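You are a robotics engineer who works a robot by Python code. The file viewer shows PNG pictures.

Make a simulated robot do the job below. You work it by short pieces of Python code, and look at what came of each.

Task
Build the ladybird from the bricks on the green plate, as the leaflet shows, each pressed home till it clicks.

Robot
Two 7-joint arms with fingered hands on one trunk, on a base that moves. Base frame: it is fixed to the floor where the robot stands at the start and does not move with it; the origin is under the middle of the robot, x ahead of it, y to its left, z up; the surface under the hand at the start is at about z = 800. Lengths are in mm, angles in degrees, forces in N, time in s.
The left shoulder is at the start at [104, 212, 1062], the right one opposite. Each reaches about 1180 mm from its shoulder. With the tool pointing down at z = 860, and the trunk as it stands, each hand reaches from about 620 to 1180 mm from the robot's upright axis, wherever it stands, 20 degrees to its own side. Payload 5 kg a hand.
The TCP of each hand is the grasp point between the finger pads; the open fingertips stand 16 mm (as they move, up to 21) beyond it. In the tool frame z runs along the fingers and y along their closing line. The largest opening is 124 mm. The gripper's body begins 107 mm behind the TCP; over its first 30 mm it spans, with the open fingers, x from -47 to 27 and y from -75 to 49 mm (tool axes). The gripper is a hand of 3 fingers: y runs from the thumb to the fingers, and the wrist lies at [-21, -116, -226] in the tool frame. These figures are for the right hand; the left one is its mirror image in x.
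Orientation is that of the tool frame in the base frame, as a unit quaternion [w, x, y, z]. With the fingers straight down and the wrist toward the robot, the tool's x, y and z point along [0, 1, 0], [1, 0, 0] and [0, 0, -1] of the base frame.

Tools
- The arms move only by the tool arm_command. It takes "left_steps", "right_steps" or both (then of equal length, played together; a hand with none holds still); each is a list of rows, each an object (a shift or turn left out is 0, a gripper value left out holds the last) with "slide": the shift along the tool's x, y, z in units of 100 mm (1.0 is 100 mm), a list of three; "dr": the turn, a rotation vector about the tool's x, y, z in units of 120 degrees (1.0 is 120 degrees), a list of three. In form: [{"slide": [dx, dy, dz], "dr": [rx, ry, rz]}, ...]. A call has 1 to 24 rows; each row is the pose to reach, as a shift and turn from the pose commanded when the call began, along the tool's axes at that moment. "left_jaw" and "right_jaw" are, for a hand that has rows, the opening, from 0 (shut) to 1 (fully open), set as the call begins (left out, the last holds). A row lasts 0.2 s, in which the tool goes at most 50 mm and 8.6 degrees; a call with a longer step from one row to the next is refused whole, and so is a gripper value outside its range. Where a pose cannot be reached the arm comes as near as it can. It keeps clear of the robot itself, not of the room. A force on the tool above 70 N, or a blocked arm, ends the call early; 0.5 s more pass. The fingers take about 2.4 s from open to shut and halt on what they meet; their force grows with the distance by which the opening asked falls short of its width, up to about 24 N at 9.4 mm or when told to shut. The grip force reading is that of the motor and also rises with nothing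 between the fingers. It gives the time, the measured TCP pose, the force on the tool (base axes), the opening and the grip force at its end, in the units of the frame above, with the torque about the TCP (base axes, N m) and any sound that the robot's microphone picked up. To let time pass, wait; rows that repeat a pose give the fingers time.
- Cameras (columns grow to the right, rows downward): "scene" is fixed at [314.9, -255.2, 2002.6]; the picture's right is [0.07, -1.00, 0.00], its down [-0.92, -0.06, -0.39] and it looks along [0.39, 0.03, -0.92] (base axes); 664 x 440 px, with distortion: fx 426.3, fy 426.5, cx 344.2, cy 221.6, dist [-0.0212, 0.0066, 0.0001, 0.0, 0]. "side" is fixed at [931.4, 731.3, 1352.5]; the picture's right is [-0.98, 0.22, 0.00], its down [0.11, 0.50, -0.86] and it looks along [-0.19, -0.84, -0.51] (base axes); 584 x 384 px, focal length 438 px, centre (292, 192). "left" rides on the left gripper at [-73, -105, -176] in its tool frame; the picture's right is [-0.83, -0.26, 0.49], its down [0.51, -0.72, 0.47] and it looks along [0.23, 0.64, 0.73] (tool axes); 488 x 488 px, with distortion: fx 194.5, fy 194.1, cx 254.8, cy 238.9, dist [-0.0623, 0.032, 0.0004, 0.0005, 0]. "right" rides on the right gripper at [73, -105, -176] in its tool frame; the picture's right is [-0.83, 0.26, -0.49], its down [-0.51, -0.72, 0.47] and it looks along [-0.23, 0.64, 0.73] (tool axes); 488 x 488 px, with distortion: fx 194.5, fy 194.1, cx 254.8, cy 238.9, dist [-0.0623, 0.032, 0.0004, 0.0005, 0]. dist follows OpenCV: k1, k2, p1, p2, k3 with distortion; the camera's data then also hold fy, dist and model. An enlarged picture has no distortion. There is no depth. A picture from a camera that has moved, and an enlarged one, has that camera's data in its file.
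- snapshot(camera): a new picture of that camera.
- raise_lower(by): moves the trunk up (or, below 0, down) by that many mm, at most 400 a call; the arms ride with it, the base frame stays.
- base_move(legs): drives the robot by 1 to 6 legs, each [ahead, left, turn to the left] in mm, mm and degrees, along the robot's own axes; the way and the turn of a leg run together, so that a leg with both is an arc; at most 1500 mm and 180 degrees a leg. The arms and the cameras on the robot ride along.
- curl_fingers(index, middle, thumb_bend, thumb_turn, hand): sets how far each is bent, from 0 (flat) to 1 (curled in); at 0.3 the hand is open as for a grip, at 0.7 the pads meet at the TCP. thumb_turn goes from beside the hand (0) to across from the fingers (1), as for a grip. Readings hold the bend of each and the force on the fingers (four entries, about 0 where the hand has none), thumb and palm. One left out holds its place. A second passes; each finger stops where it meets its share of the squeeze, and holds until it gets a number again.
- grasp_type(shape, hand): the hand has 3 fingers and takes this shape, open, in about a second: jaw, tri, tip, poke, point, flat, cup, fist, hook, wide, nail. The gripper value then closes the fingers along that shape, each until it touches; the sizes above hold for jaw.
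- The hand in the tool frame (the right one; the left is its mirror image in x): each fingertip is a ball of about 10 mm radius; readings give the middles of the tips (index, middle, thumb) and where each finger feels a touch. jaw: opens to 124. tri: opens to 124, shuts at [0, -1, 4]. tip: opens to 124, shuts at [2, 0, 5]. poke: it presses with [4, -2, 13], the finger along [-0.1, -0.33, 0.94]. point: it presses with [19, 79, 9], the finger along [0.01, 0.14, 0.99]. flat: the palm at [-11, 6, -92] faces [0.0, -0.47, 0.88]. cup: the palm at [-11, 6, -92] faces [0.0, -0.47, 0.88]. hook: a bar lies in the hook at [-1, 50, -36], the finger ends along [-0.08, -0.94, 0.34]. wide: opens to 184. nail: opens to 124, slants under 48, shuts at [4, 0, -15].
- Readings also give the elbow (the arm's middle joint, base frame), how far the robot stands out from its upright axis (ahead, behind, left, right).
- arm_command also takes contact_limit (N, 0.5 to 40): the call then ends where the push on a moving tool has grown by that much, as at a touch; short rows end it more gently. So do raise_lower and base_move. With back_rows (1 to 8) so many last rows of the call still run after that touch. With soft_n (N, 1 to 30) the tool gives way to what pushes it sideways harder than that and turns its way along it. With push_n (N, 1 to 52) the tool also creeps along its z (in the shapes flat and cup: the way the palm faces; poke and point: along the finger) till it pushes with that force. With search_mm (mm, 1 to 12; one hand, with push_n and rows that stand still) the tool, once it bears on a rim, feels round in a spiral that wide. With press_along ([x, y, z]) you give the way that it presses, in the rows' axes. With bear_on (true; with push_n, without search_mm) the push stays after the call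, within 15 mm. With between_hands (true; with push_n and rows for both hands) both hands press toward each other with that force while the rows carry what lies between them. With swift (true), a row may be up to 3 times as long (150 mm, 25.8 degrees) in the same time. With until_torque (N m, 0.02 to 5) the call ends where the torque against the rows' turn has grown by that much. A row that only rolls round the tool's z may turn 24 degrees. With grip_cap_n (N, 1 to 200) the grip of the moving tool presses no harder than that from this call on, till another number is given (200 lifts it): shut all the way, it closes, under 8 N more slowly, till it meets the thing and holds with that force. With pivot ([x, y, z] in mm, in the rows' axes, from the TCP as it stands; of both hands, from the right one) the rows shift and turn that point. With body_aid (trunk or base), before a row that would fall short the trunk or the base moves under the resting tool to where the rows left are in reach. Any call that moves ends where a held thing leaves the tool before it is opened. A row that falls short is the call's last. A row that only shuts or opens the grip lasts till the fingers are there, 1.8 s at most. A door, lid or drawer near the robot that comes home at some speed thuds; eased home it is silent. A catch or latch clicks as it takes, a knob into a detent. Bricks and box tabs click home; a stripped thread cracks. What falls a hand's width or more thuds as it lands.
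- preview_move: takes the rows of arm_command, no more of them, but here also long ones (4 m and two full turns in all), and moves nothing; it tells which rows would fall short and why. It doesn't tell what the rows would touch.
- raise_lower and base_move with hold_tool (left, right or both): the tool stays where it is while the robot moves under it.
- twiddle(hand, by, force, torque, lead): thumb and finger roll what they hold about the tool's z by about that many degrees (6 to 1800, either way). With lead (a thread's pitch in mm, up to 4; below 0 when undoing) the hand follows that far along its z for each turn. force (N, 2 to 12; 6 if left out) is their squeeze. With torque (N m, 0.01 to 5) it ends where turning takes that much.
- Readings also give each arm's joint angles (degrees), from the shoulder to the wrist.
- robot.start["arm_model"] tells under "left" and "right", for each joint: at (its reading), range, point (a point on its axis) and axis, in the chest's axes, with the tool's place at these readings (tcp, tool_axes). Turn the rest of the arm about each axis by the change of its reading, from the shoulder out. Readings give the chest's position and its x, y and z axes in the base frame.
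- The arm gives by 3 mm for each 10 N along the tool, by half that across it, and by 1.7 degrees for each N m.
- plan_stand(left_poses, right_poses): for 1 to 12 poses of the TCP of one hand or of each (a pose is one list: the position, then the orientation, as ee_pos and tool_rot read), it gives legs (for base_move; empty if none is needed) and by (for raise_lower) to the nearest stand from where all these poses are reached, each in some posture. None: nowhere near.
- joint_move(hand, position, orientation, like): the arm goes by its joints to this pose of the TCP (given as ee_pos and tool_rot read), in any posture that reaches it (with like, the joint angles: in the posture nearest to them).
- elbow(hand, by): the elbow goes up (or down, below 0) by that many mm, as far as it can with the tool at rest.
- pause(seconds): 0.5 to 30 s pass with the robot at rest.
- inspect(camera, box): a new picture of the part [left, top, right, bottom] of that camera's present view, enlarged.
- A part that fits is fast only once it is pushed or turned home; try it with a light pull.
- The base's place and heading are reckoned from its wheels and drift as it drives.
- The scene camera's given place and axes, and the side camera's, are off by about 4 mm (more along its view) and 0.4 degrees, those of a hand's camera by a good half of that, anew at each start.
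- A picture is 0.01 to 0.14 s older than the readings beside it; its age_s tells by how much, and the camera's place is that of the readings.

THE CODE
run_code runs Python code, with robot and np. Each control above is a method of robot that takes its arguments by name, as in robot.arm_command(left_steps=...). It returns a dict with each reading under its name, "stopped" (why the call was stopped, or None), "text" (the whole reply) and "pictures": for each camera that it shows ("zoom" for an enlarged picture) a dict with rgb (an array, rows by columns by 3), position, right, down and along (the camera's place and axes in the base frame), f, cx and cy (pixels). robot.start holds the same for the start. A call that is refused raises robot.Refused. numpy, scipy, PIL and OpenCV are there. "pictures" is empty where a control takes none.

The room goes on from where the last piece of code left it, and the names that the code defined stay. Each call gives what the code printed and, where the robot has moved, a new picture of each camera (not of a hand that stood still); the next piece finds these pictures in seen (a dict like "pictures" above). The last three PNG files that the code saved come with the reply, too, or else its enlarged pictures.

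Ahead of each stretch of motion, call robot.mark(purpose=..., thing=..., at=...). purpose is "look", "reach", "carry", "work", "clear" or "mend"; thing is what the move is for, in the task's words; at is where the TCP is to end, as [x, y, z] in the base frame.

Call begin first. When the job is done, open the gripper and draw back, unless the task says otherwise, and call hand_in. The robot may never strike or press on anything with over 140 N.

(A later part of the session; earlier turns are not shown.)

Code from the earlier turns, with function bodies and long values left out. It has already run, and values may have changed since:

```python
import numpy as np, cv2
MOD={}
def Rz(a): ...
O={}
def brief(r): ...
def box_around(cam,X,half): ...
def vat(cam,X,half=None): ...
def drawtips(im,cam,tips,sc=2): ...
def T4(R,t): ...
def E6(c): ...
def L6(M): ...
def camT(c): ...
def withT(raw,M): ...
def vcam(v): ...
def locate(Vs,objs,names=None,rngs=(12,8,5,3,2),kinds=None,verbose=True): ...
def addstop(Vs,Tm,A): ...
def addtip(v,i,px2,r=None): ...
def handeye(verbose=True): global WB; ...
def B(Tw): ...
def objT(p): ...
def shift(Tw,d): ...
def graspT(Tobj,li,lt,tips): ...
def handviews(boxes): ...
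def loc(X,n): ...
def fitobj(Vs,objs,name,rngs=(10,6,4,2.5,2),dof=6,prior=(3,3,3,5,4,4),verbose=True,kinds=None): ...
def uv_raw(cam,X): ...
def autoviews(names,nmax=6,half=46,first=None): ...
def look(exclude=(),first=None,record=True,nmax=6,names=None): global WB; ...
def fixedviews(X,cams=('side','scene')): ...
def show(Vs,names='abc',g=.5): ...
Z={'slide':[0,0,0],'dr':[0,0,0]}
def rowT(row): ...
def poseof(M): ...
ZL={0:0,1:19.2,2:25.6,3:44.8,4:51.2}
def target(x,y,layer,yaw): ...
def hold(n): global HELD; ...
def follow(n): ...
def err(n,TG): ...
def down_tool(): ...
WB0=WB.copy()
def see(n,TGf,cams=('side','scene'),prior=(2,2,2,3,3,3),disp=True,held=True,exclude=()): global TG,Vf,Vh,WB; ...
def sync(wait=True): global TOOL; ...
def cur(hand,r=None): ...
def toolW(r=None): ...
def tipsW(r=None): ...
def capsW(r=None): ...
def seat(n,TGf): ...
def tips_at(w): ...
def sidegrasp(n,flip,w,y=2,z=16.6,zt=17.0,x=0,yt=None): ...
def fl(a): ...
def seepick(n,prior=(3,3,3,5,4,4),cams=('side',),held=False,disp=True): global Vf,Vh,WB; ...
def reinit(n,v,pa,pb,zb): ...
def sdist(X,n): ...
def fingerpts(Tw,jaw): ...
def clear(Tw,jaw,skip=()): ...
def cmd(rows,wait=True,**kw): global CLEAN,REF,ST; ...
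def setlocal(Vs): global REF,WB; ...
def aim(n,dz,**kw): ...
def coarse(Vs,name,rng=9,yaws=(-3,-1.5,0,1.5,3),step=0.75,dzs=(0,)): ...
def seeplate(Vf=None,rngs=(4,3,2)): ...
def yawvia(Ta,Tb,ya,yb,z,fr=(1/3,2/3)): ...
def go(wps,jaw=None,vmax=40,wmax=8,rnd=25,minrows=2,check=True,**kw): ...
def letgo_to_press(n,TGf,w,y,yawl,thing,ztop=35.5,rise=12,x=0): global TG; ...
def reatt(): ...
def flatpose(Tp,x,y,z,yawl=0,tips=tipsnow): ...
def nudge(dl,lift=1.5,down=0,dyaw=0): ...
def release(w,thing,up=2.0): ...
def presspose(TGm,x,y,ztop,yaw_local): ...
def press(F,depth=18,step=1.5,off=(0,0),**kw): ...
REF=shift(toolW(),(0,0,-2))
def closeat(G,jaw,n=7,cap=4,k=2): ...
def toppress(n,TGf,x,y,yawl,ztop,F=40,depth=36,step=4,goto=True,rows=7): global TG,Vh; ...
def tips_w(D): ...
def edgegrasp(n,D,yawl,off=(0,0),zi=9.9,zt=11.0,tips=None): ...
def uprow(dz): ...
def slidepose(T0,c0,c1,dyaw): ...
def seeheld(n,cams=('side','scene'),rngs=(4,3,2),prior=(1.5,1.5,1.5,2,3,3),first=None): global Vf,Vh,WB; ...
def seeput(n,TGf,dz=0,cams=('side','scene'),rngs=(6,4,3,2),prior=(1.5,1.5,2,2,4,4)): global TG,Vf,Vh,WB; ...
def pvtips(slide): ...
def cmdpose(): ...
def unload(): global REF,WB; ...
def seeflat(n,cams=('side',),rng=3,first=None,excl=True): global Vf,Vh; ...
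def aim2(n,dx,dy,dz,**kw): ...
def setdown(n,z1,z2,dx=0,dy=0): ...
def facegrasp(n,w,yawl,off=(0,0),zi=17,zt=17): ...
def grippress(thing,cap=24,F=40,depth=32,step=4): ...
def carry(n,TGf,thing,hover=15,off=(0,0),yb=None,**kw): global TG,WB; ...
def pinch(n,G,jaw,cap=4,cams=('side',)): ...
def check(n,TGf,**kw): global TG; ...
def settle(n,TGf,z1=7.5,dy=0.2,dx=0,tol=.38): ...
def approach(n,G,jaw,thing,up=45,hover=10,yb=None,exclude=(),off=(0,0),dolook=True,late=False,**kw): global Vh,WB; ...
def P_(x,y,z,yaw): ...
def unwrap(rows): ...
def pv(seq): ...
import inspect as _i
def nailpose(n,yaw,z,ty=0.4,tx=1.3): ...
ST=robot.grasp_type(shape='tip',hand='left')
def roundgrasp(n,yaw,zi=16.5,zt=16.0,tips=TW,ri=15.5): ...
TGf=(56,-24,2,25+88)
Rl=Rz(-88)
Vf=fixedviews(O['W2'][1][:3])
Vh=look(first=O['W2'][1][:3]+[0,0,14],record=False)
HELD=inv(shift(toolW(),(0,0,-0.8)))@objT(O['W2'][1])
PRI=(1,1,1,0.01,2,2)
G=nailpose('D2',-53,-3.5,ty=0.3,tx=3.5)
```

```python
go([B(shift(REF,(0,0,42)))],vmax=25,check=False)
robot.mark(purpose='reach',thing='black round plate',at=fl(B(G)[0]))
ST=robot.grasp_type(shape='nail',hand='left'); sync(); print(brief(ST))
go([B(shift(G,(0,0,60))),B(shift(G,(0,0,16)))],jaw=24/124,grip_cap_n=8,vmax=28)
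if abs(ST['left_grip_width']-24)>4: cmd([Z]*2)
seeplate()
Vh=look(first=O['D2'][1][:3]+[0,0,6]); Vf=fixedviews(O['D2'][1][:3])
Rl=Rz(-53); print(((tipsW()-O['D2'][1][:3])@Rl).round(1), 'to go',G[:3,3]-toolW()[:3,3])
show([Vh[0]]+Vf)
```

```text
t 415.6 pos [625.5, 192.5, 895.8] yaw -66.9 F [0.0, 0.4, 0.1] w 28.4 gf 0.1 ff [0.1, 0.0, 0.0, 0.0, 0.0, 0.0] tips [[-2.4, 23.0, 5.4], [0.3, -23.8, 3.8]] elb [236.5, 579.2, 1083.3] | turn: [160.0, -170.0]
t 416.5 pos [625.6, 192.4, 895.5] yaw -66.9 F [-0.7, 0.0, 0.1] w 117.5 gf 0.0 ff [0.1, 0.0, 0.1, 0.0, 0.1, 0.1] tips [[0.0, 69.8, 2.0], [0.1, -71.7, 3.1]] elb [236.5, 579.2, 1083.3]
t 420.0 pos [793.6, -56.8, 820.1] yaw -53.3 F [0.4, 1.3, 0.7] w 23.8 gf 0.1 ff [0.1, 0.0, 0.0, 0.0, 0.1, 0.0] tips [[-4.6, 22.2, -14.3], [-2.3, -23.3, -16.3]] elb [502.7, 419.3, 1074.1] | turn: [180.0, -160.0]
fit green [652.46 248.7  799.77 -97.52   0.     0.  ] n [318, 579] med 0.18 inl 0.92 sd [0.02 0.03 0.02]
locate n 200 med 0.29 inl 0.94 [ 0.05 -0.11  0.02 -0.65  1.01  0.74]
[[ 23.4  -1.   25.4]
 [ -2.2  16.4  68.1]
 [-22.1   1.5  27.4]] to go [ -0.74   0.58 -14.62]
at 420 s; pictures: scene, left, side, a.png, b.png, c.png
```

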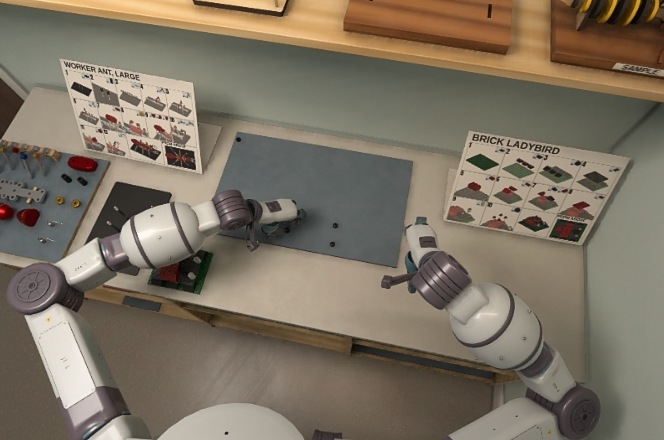

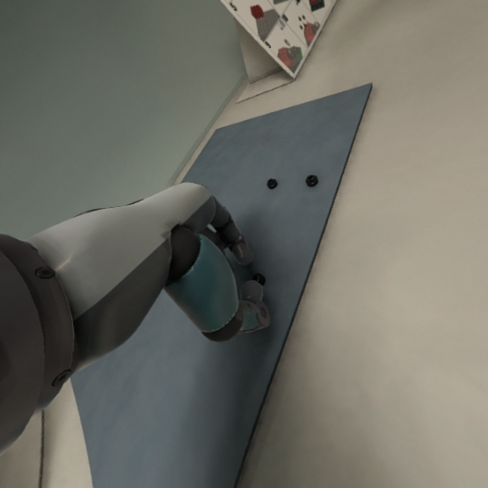

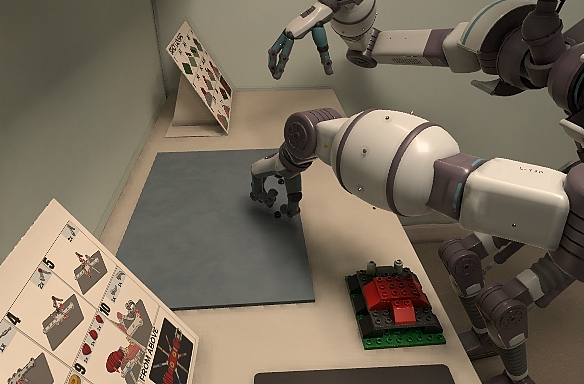

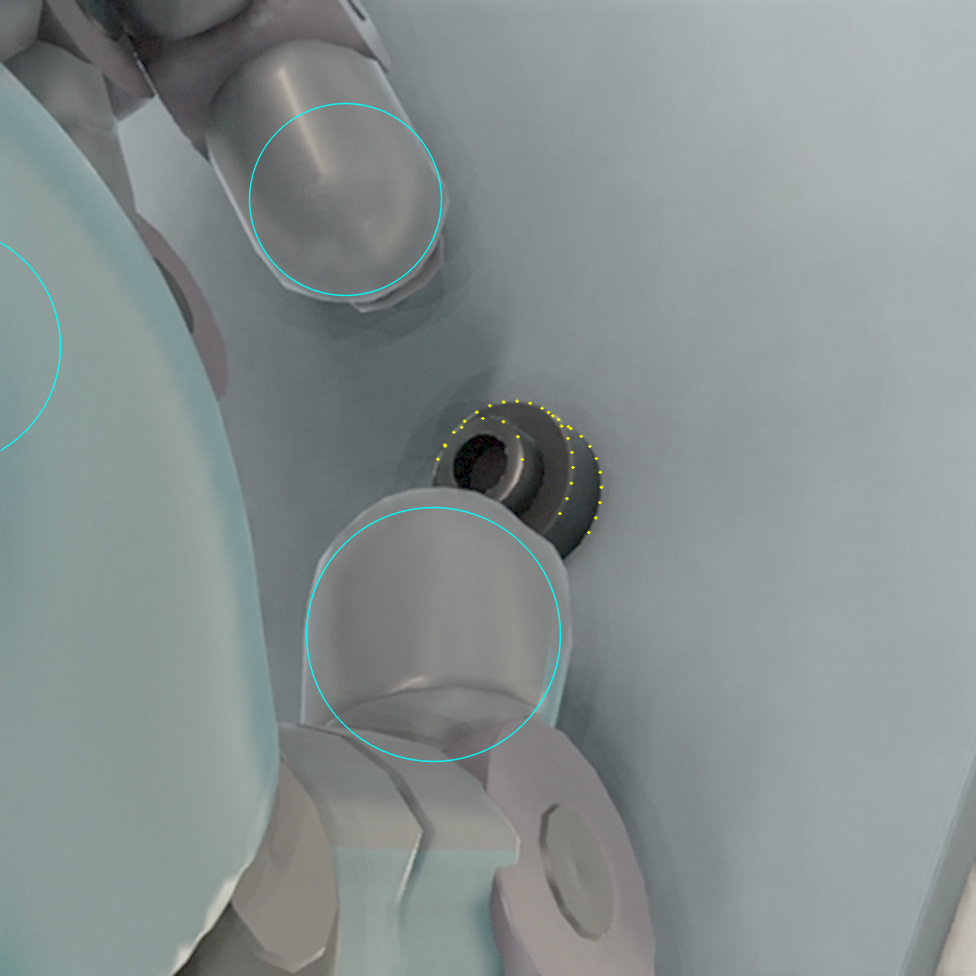

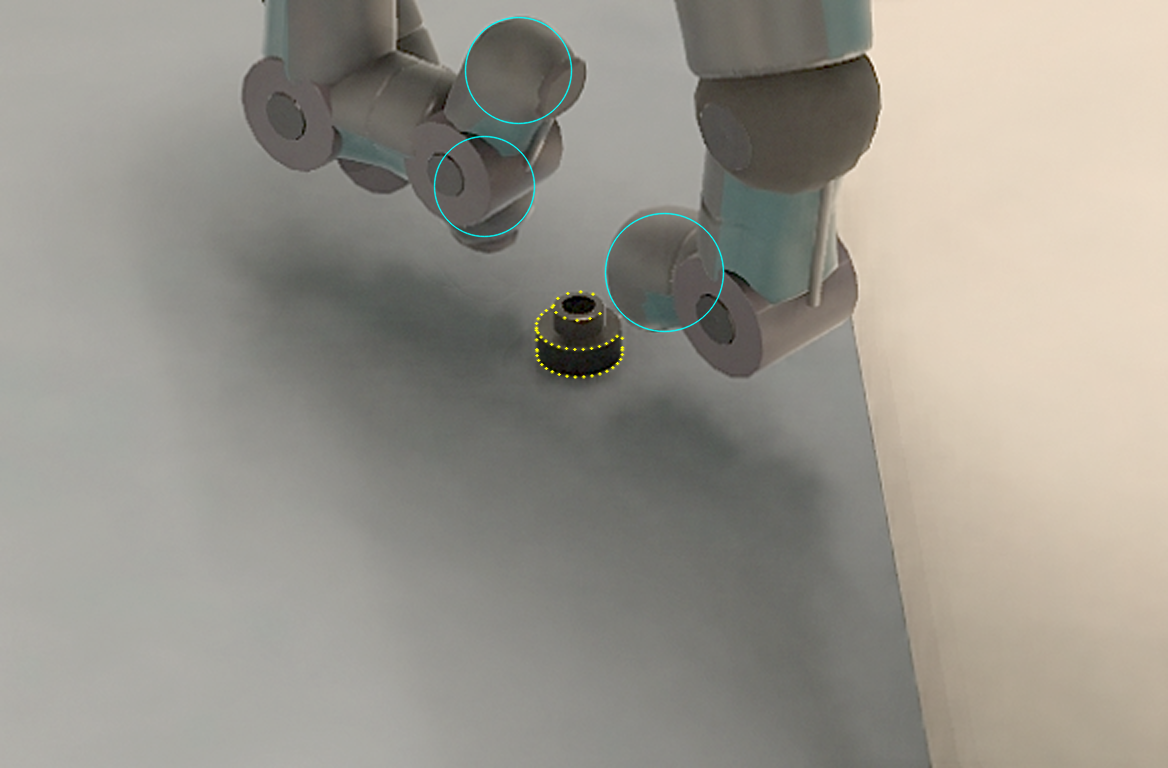

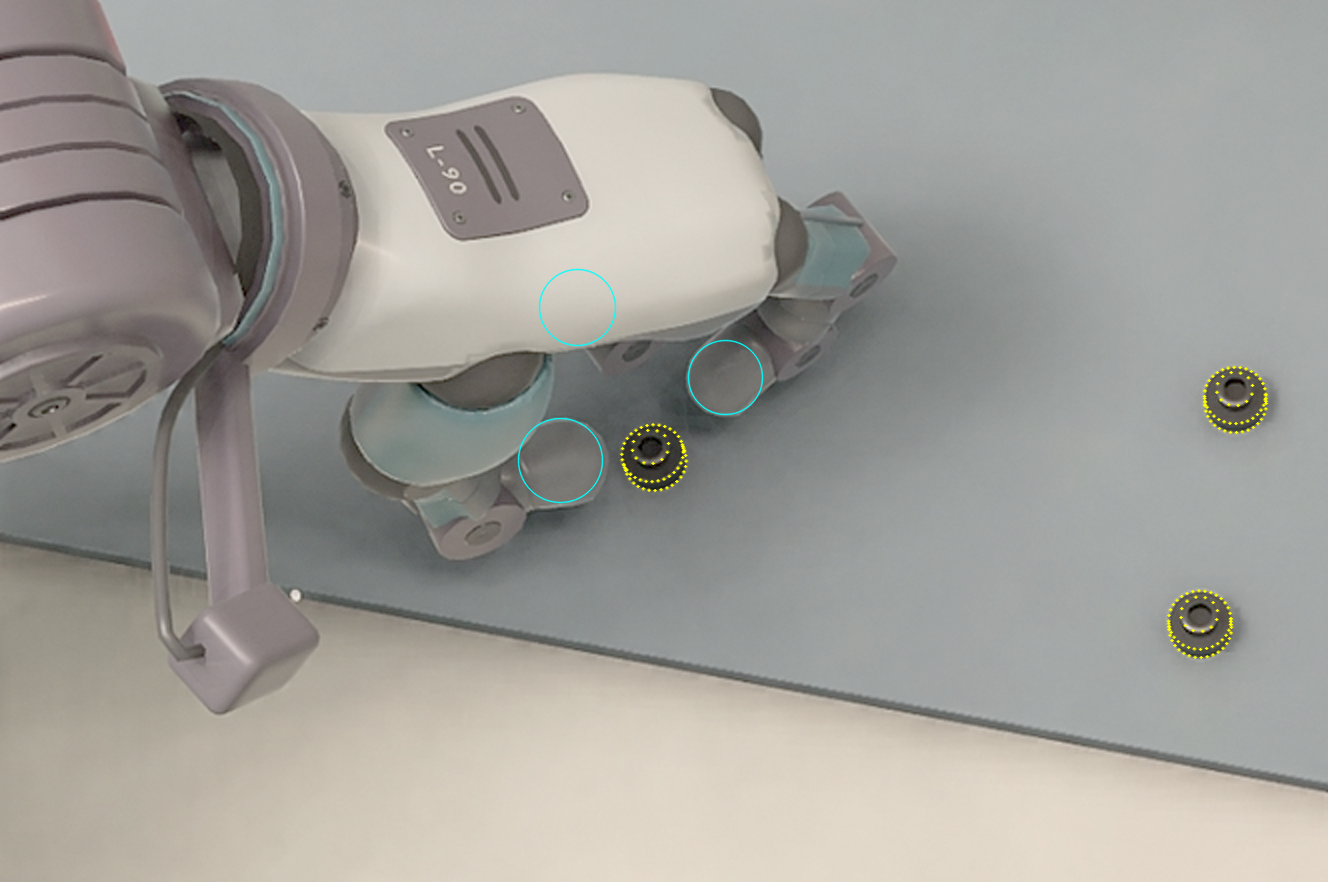

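```python
go([B(shift(G,(0,0,0.3)))],vmax=8,check=False)
cmd([Z]*4,push_n=3)
Vh=look(first=O['D2'][1][:3]+[0,0,6]); Vf=fixedviews(O['D2'][1][:3])
print(((tipsW()-O['D2'][1][:3])@Rl).round(1), 'to go',G[:3,3]-toolW()[:3,3])
show([Vh[0]]+Vf)
```

```text
t 421.1 pos [792.5, -55.8, 804.6] yaw -52.7 F [-0.3, 0.3, 0.5] w 23.8 gf 0.1 ff [0.1, 0.0, 0.1, 0.0, 0.0, 0.1] tips [[-4.6, 22.2, -14.3], [-2.3, -23.3, -16.3]] elb [499.0, 419.5, 1066.8] | turn: [180.0, -180.0]
t 422.1 pos [791.7, -55.8, 803.1] yaw -52.7 F [0.6, 0.8, 2.2] w 24.7 gf 0.0 ff [2.3, 0.0, 0.1, 0.1, 0.1, 0.0] tips [[-5.0, 22.1, -15.0], [-2.3, -23.3, -16.3]] elb [502.6, 420.7, 1062.4] | left_mean force: [0.13, -0.05, 1.58] / left_touch: [[-10.0, 16.0, -4.3], -, -] / turn: [180.0, -180.0]
locate n 206 med 0.28 inl 0.93 [ 0.01 -0.05 -0.09  0.09  0.68 -0.35]
[[ 22.3  -1.3   9.6]
 [ -3.5  16.3  51.5]
 [-23.1   1.2  10.8]] to go [-0.03 -0.17  1.96]
at 422 s; pictures: scene, left, side, a.png, b.png, c.png
```

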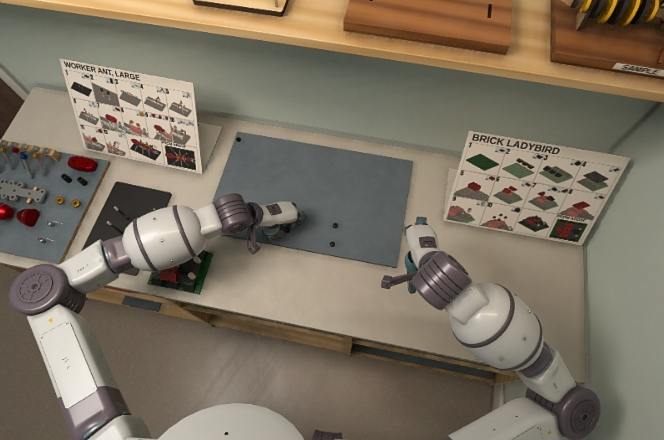

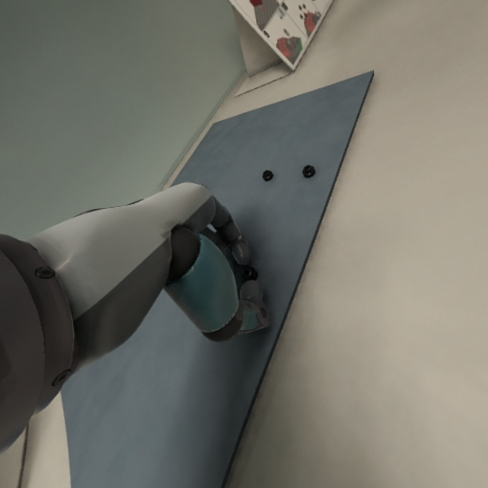

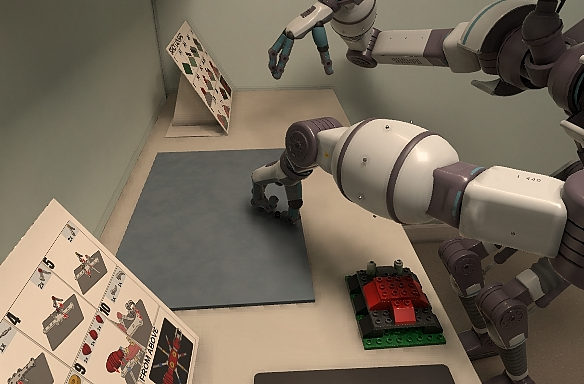

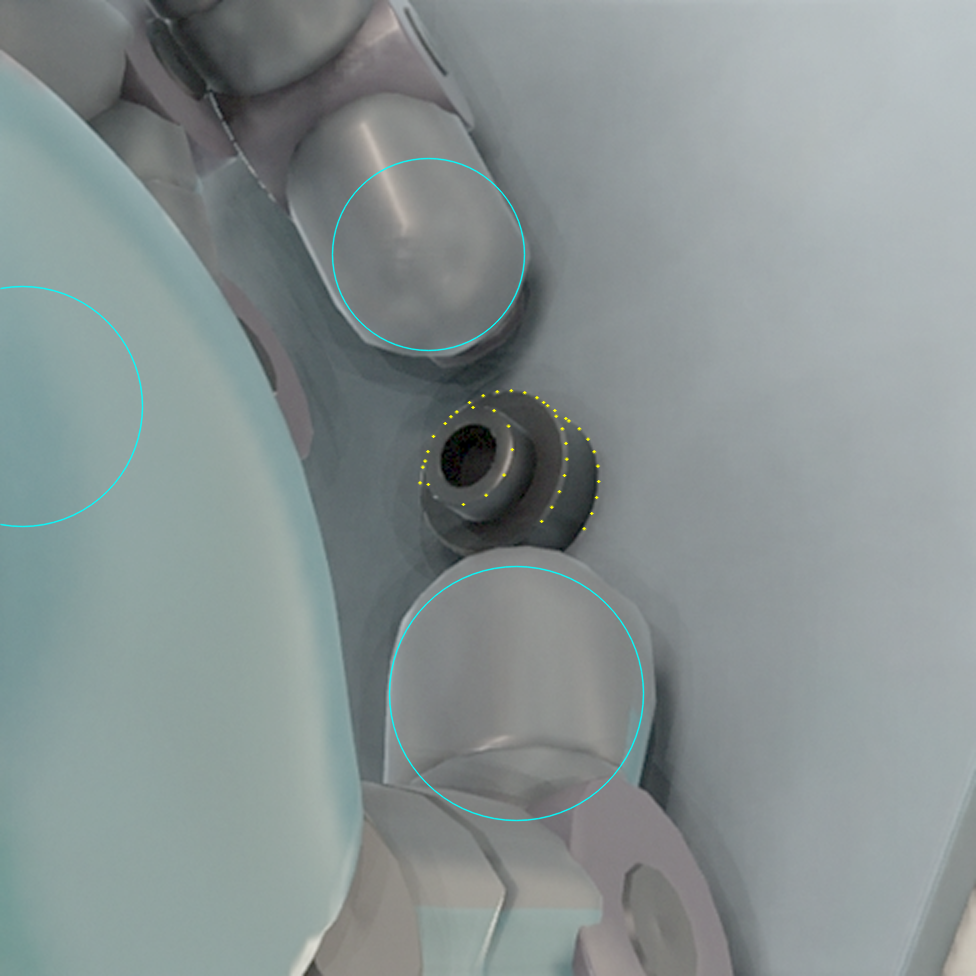

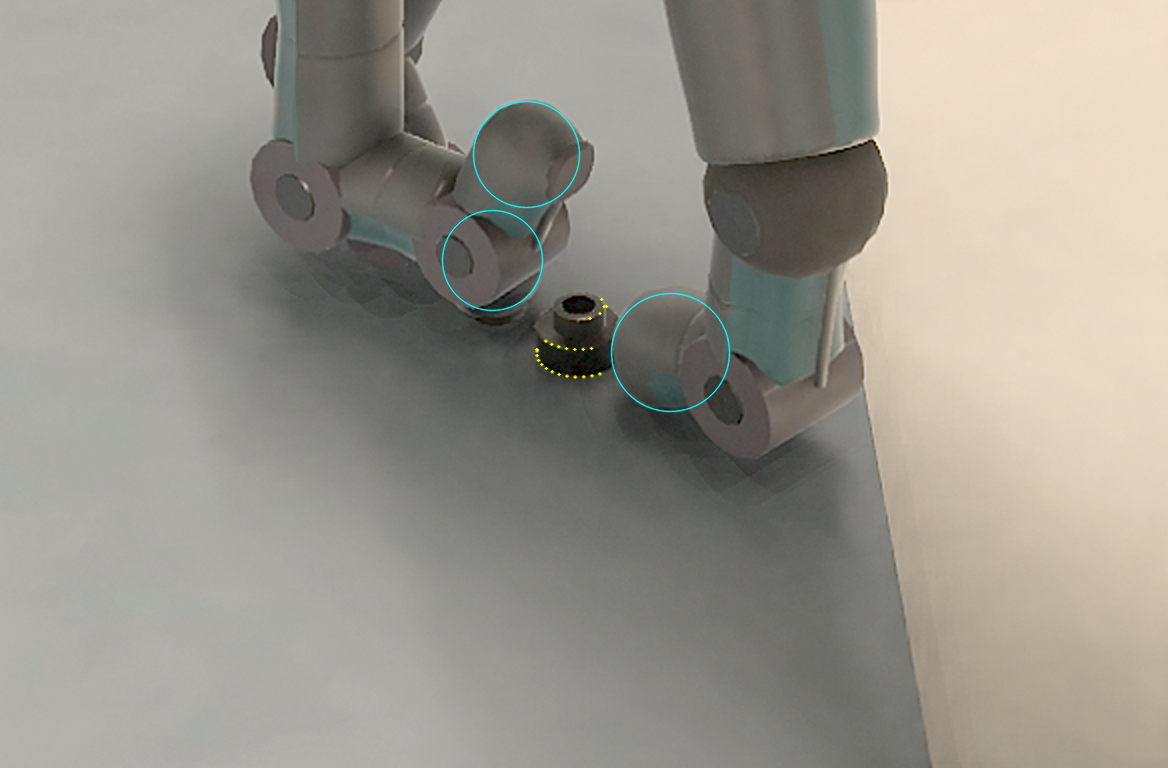

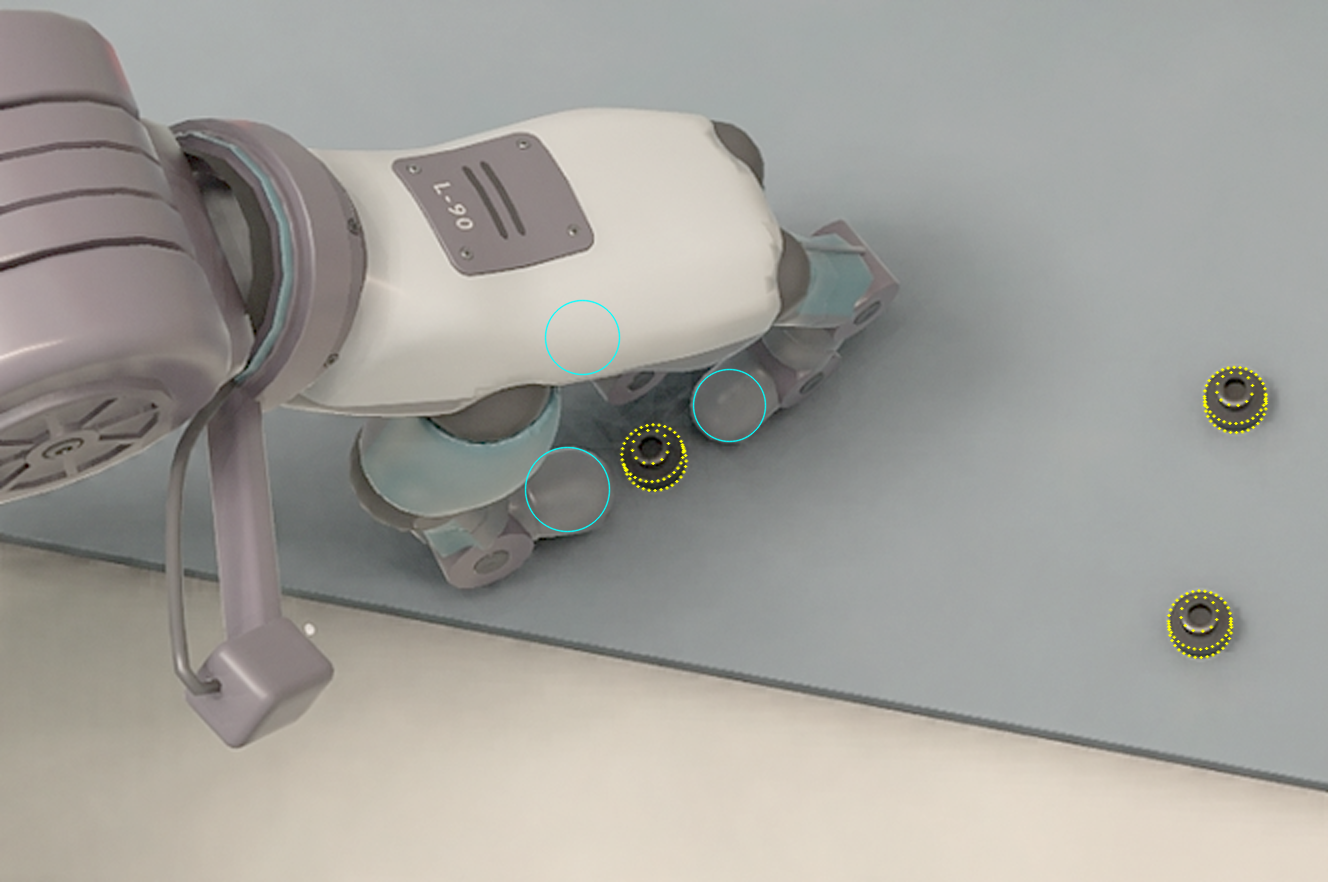

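```python
cmd([Z]*2,left_jaw=0,grip_cap_n=5,push_n=3)
if ST['left_finger forces'][0]<1 or ST['left_finger forces'][4]<1: cmd([Z]*2)
Vh=look(exclude=['D2'],first=O['D2'][1][:3]+[0,0,6]); Vf=fixedviews(O['D2'][1][:3])
fitobj([Vh[0]]+Vf,O,'D2',rngs=(8,6,4,3,2),prior=(2,2,1,0.01,5,5)); hold('D2')
print(((tipsW()-O['D2'][1][:3])@Rl).round(1)); print(HELD.round(2))
show([Vh[0]]+Vf)
```

```text
t 423.8 pos [791.4, -55.9, 802.7] yaw -52.7 F [-0.5, -0.4, 1.3] w 10.7 gf 5.2 ff [3.6, 0.0, 0.0, 0.0, 3.4, 0.0] tips [[-6.5, 14.3, -14.5], [-3.5, -17.0, -16.9]] elb [502.6, 420.7, 1062.4] | left_mean force: [-0.09, -0.51, 2.02] / left_touch: [[-4.3, 7.3, -10.7], -, [-2.6, -9.0, -12.4]] / turn: [180.0, -180.0]
locate n 156 med 0.25 inl 0.95 [-0.03  0.25  0.11 -1.69  0.72 -1.01]
fit D2 [787.78 -51.69 807.86  -0.     2.19   0.9 ] n [14, 30, 38] med 0.42 inl 0.74 sd [0.27 0.19 0.18 0.   1.56 1.98]
[[ 15.7  -3.    9.1]
 [ -2.4  16.2  61.4]
 [-15.6   0.   11.6]]
[[ 0.8   0.6  -0.01 -3.5 ]
 [ 0.6  -0.8   0.04 -1.34]
 [ 0.01 -0.03 -1.   -5.34]
 [ 0.    0.    0.    1.  ]]
at 424 s; pictures: scene, left, side, a.png, b.png, c.png
```

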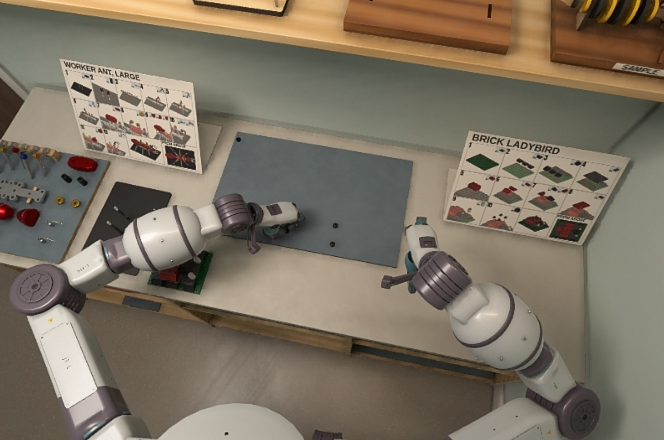

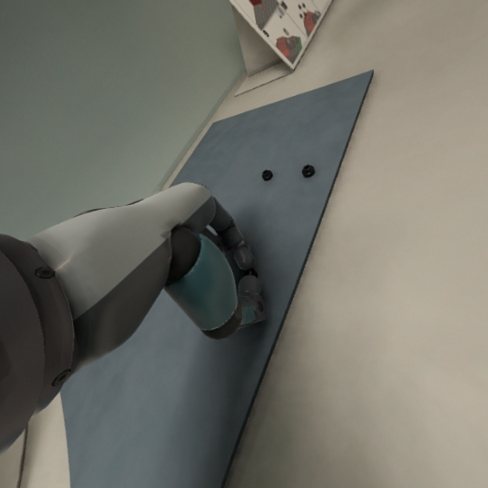

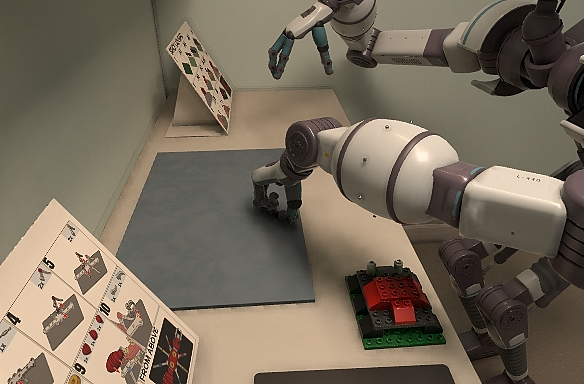

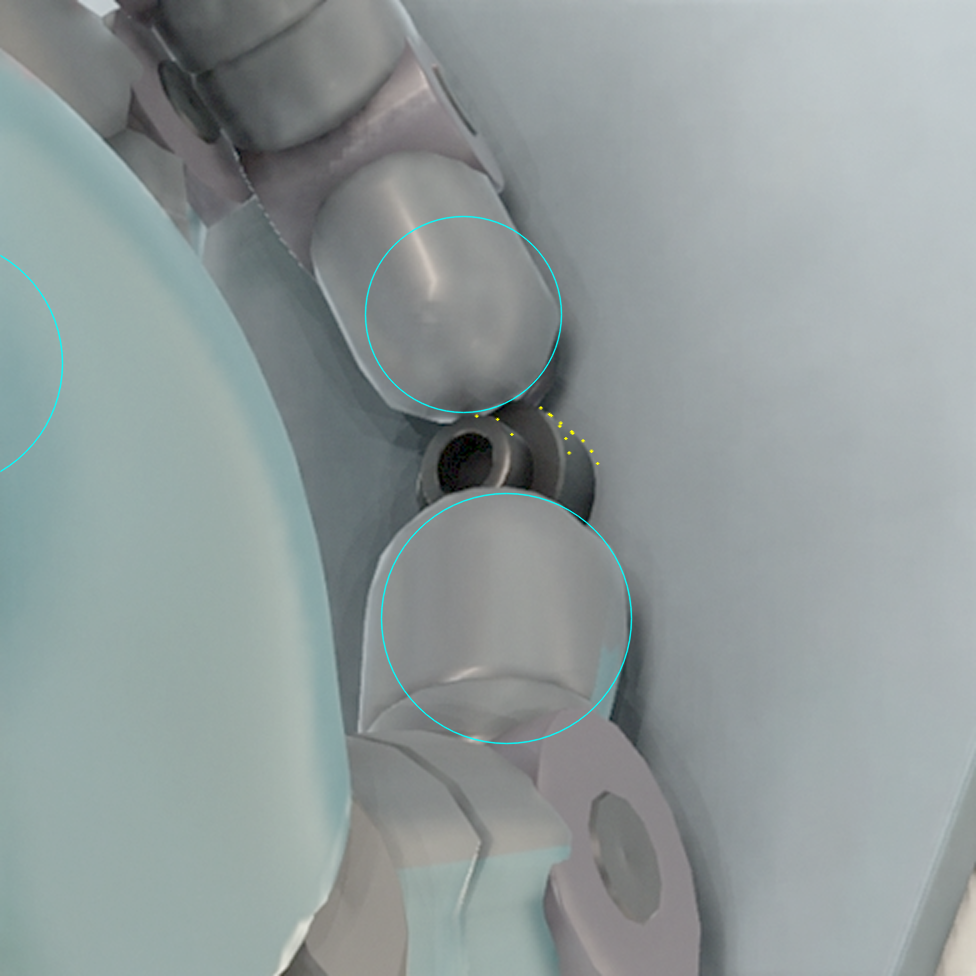

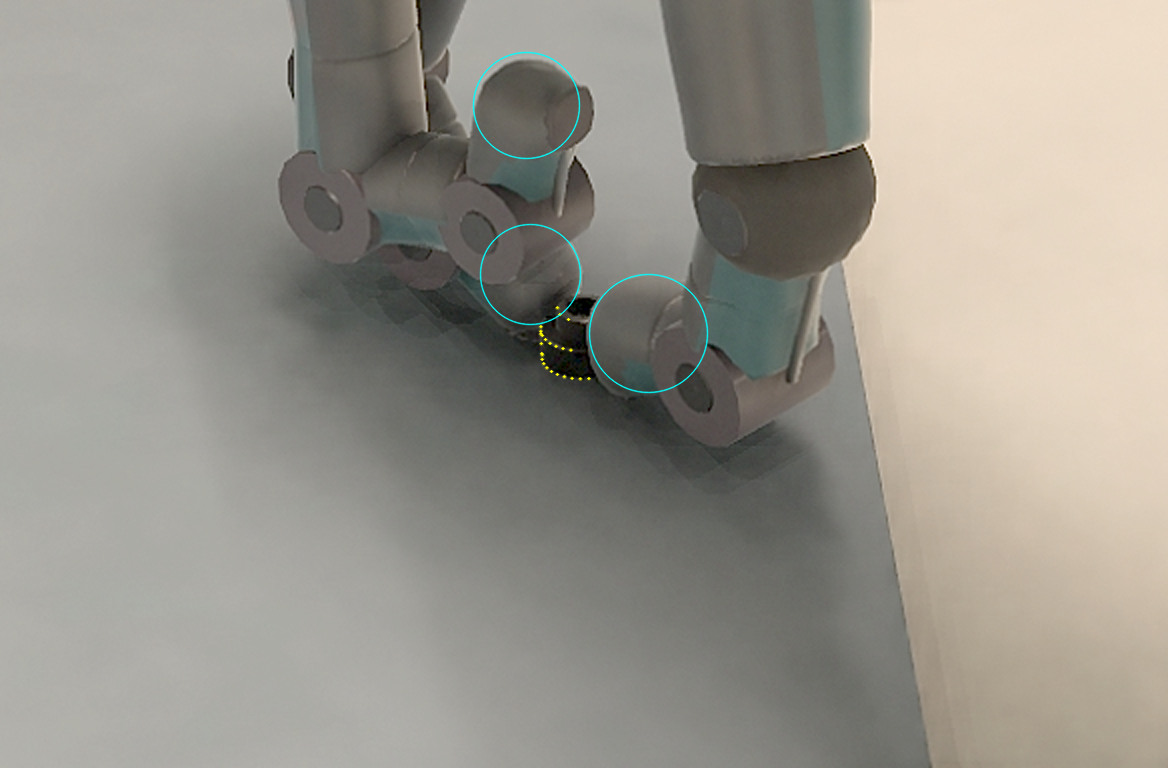

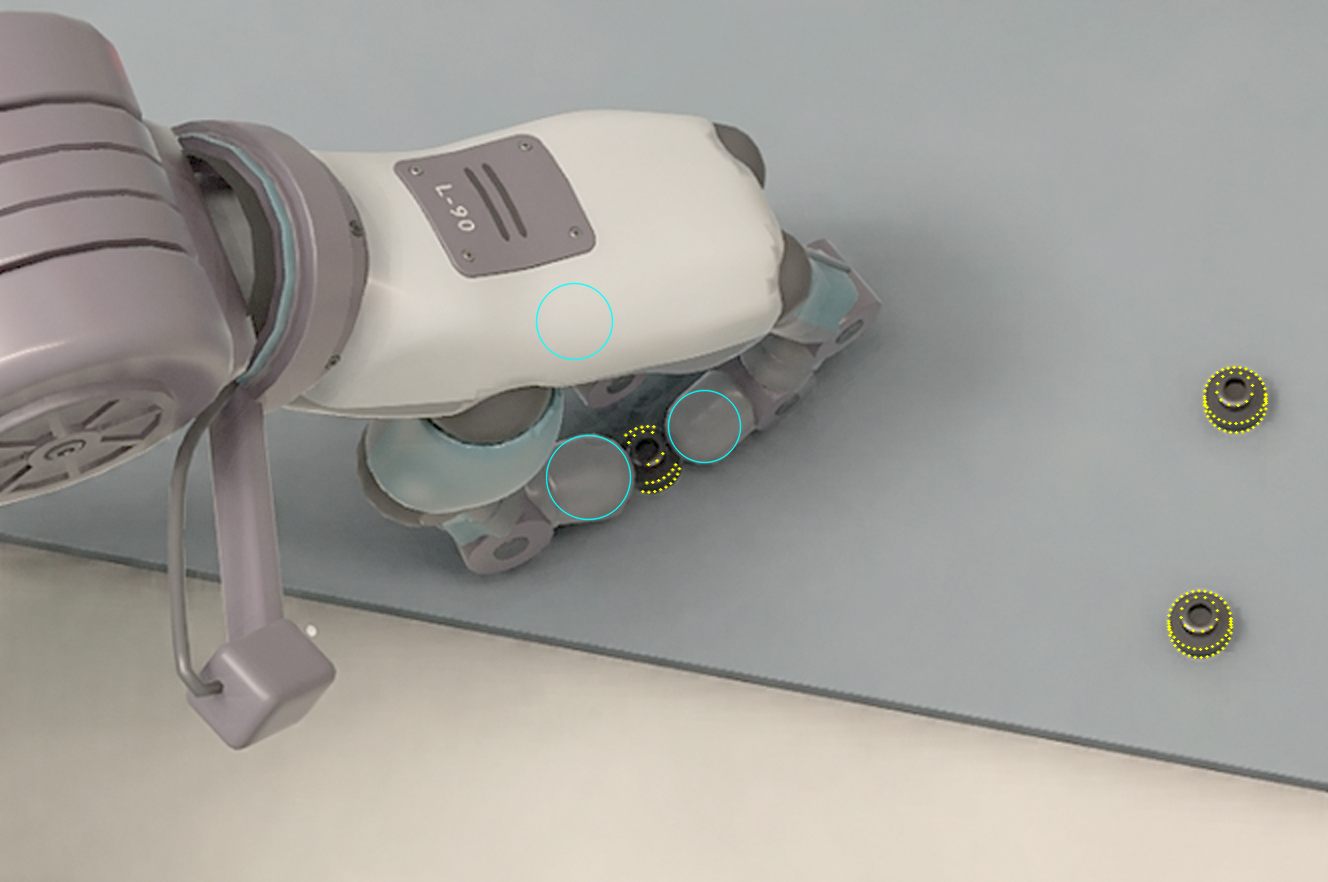

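```python
TGf=(-24,24,4,45+53); print(ZL)
TG=target(*TGf)
robot.mark(purpose='carry',thing='black round plate',at=fl(TG[:3,3]+[2,-5,-2]))
cmd([uprow(1),uprow(2),uprow(3),uprow(5),uprow(10),uprow(18)])
follow('D2')
Vh=look(exclude=['D2'],first=O['D2'][1][:3]+[0,0,6]); follow('D2'); Vf=fixedviews(O['D2'][1][:3])
print(((tipsW()-O['D2'][1][:3])@Rl).round(1))
show([Vh[0]]+Vf)
```

```text
{0: 0, 1: 19.2, 2: 25.6, 3: 44.8, 4: 51.2}
t 425.5 pos [792.2, -55.6, 819.2] yaw -52.7 F [0.3, 0.0, 0.8] w 9.8 gf 4.9 ff [3.1, 0.1, 0.0, 0.0, 3.3, 0.1] tips [[-5.7, 12.7, -15.2], [-3.5, -17.0, -16.9]] elb [498.6, 420.7, 1070.4] | left_touch: [[-4.3, 5.7, -8.0], -, [-3.5, -8.9, -8.3]] / turn: [180.0, -160.0]
locate n 157 med 0.28 inl 0.96 [ 0.01  0.25  0.22 -1.76  0.58 -0.33]
[[ 14.1  -2.2   9.8]
 [ -1.3  16.4  63.8]
 [-15.6  -0.   11.6]]
at 426 s; pictures: scene, left, side, a.png, b.png, c.png
```

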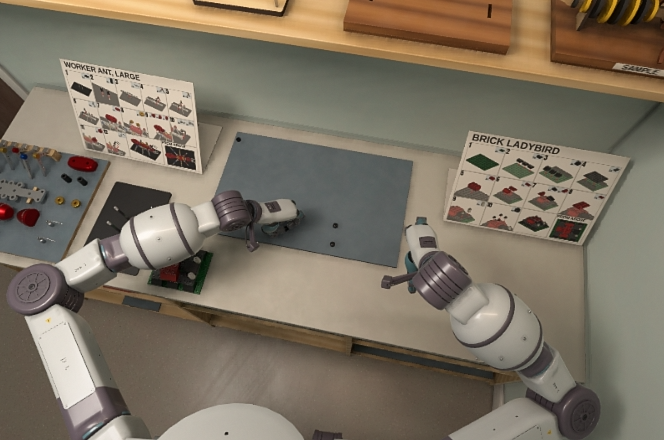

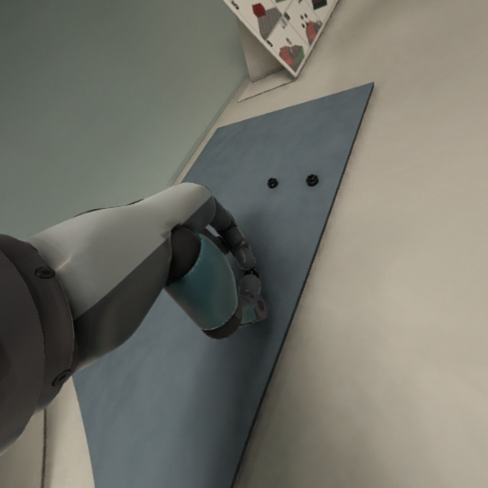

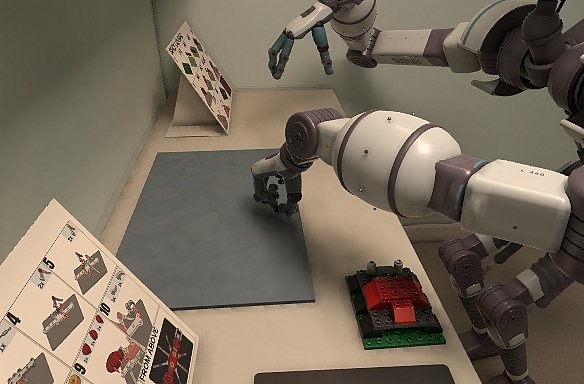

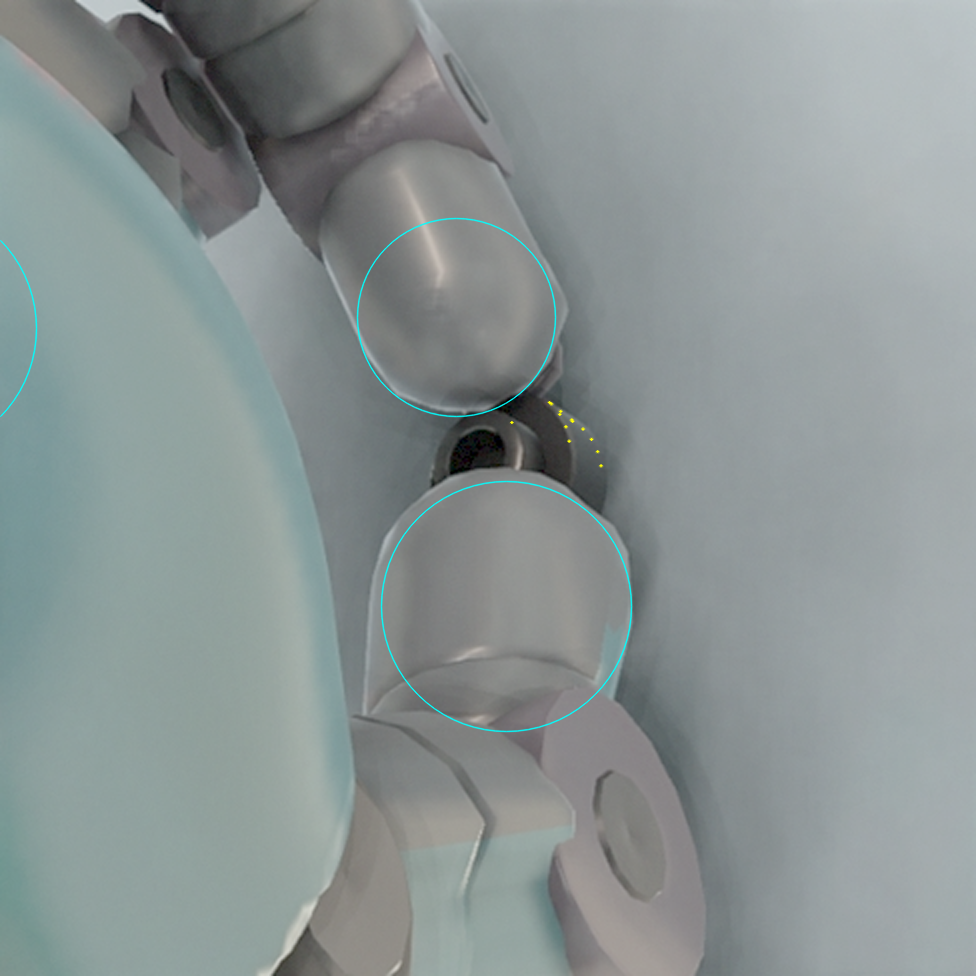

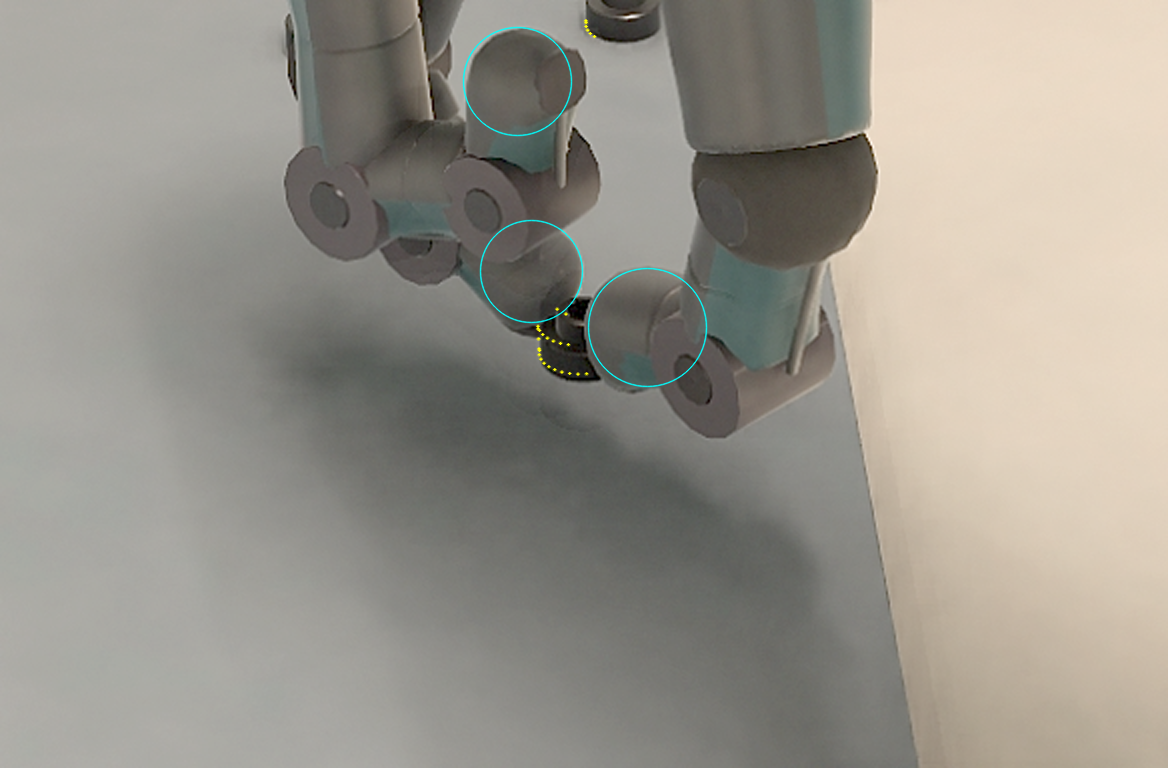

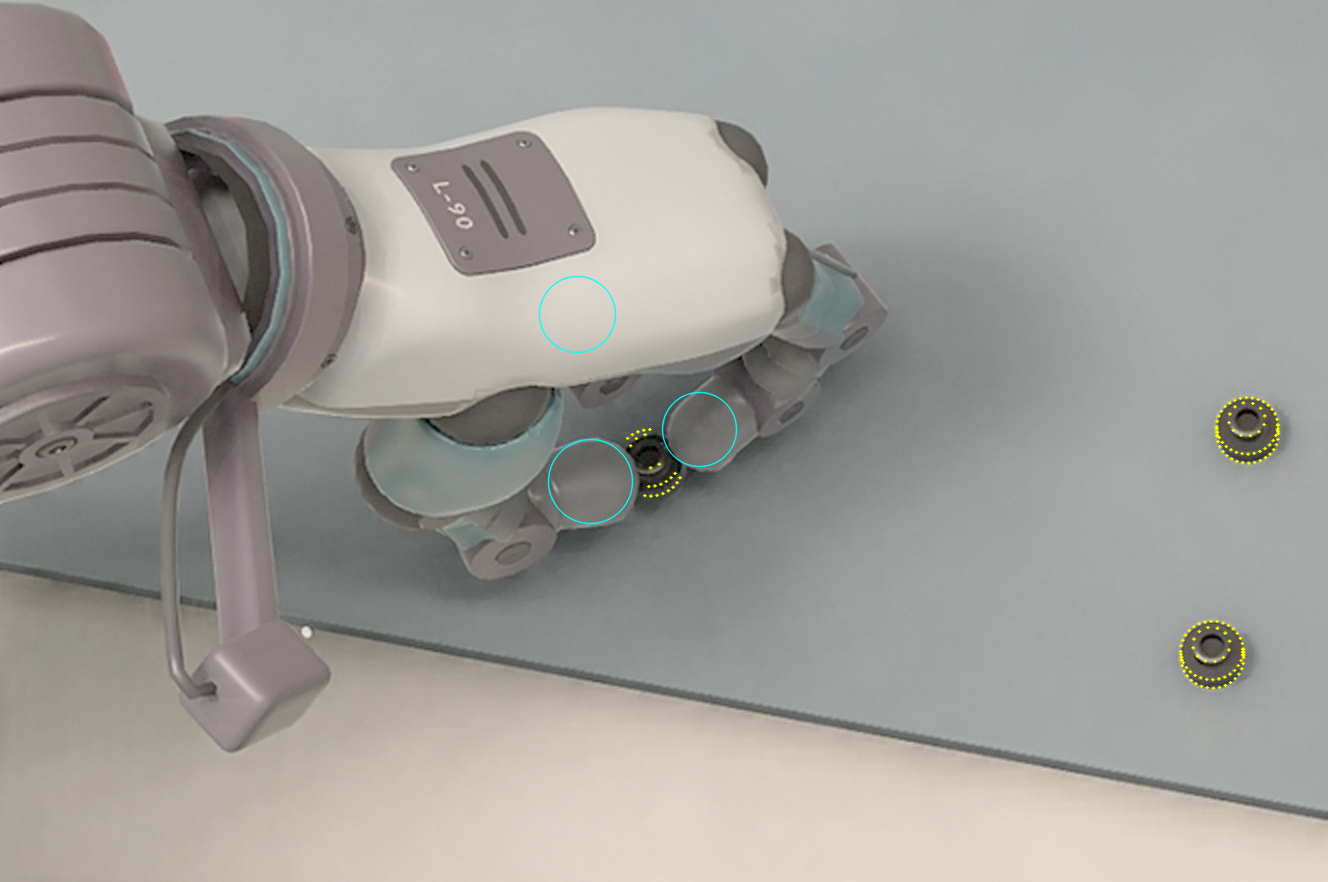

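```python
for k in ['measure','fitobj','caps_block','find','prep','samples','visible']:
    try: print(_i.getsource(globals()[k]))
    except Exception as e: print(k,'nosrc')
print({k:(np.shape(v)) for k,v in MOD['d'].items()})
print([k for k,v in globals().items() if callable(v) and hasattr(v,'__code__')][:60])
```

```text
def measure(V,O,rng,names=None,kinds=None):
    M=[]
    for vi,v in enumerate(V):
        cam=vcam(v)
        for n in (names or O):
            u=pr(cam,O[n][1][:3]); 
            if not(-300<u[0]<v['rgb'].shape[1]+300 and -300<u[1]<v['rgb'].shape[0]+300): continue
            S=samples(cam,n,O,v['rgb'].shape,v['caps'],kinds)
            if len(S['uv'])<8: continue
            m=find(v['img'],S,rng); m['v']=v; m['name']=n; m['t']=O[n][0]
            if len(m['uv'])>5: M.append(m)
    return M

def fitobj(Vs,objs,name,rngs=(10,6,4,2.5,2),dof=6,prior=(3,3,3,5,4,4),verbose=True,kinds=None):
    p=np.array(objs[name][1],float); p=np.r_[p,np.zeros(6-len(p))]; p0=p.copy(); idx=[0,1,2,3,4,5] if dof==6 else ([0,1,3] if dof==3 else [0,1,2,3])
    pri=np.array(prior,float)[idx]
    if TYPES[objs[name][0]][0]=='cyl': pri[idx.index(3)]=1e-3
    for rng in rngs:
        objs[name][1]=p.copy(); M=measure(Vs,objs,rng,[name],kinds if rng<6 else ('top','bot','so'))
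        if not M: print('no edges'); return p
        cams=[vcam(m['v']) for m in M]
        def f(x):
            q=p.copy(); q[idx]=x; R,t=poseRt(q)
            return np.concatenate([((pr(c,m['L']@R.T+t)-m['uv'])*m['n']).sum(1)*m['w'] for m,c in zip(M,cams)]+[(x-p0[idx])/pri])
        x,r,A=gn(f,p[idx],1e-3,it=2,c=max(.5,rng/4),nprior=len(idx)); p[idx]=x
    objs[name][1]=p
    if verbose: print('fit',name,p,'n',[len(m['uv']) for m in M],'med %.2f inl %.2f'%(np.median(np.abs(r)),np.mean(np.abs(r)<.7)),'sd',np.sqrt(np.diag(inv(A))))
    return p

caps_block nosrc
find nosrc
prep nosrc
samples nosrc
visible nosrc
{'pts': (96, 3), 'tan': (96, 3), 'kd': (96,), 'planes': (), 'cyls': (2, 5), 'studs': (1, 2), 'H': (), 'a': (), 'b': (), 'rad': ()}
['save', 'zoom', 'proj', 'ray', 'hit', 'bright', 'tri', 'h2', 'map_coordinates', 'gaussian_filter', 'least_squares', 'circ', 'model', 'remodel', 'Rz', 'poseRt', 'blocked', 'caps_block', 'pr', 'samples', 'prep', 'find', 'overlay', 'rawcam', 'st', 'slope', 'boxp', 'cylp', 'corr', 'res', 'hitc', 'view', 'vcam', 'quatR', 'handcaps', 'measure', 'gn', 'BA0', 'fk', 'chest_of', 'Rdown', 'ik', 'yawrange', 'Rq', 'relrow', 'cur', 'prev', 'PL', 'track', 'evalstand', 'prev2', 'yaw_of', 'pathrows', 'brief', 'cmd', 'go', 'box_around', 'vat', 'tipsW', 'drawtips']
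at 426 s; pictures: none, as the robot has not moved
```

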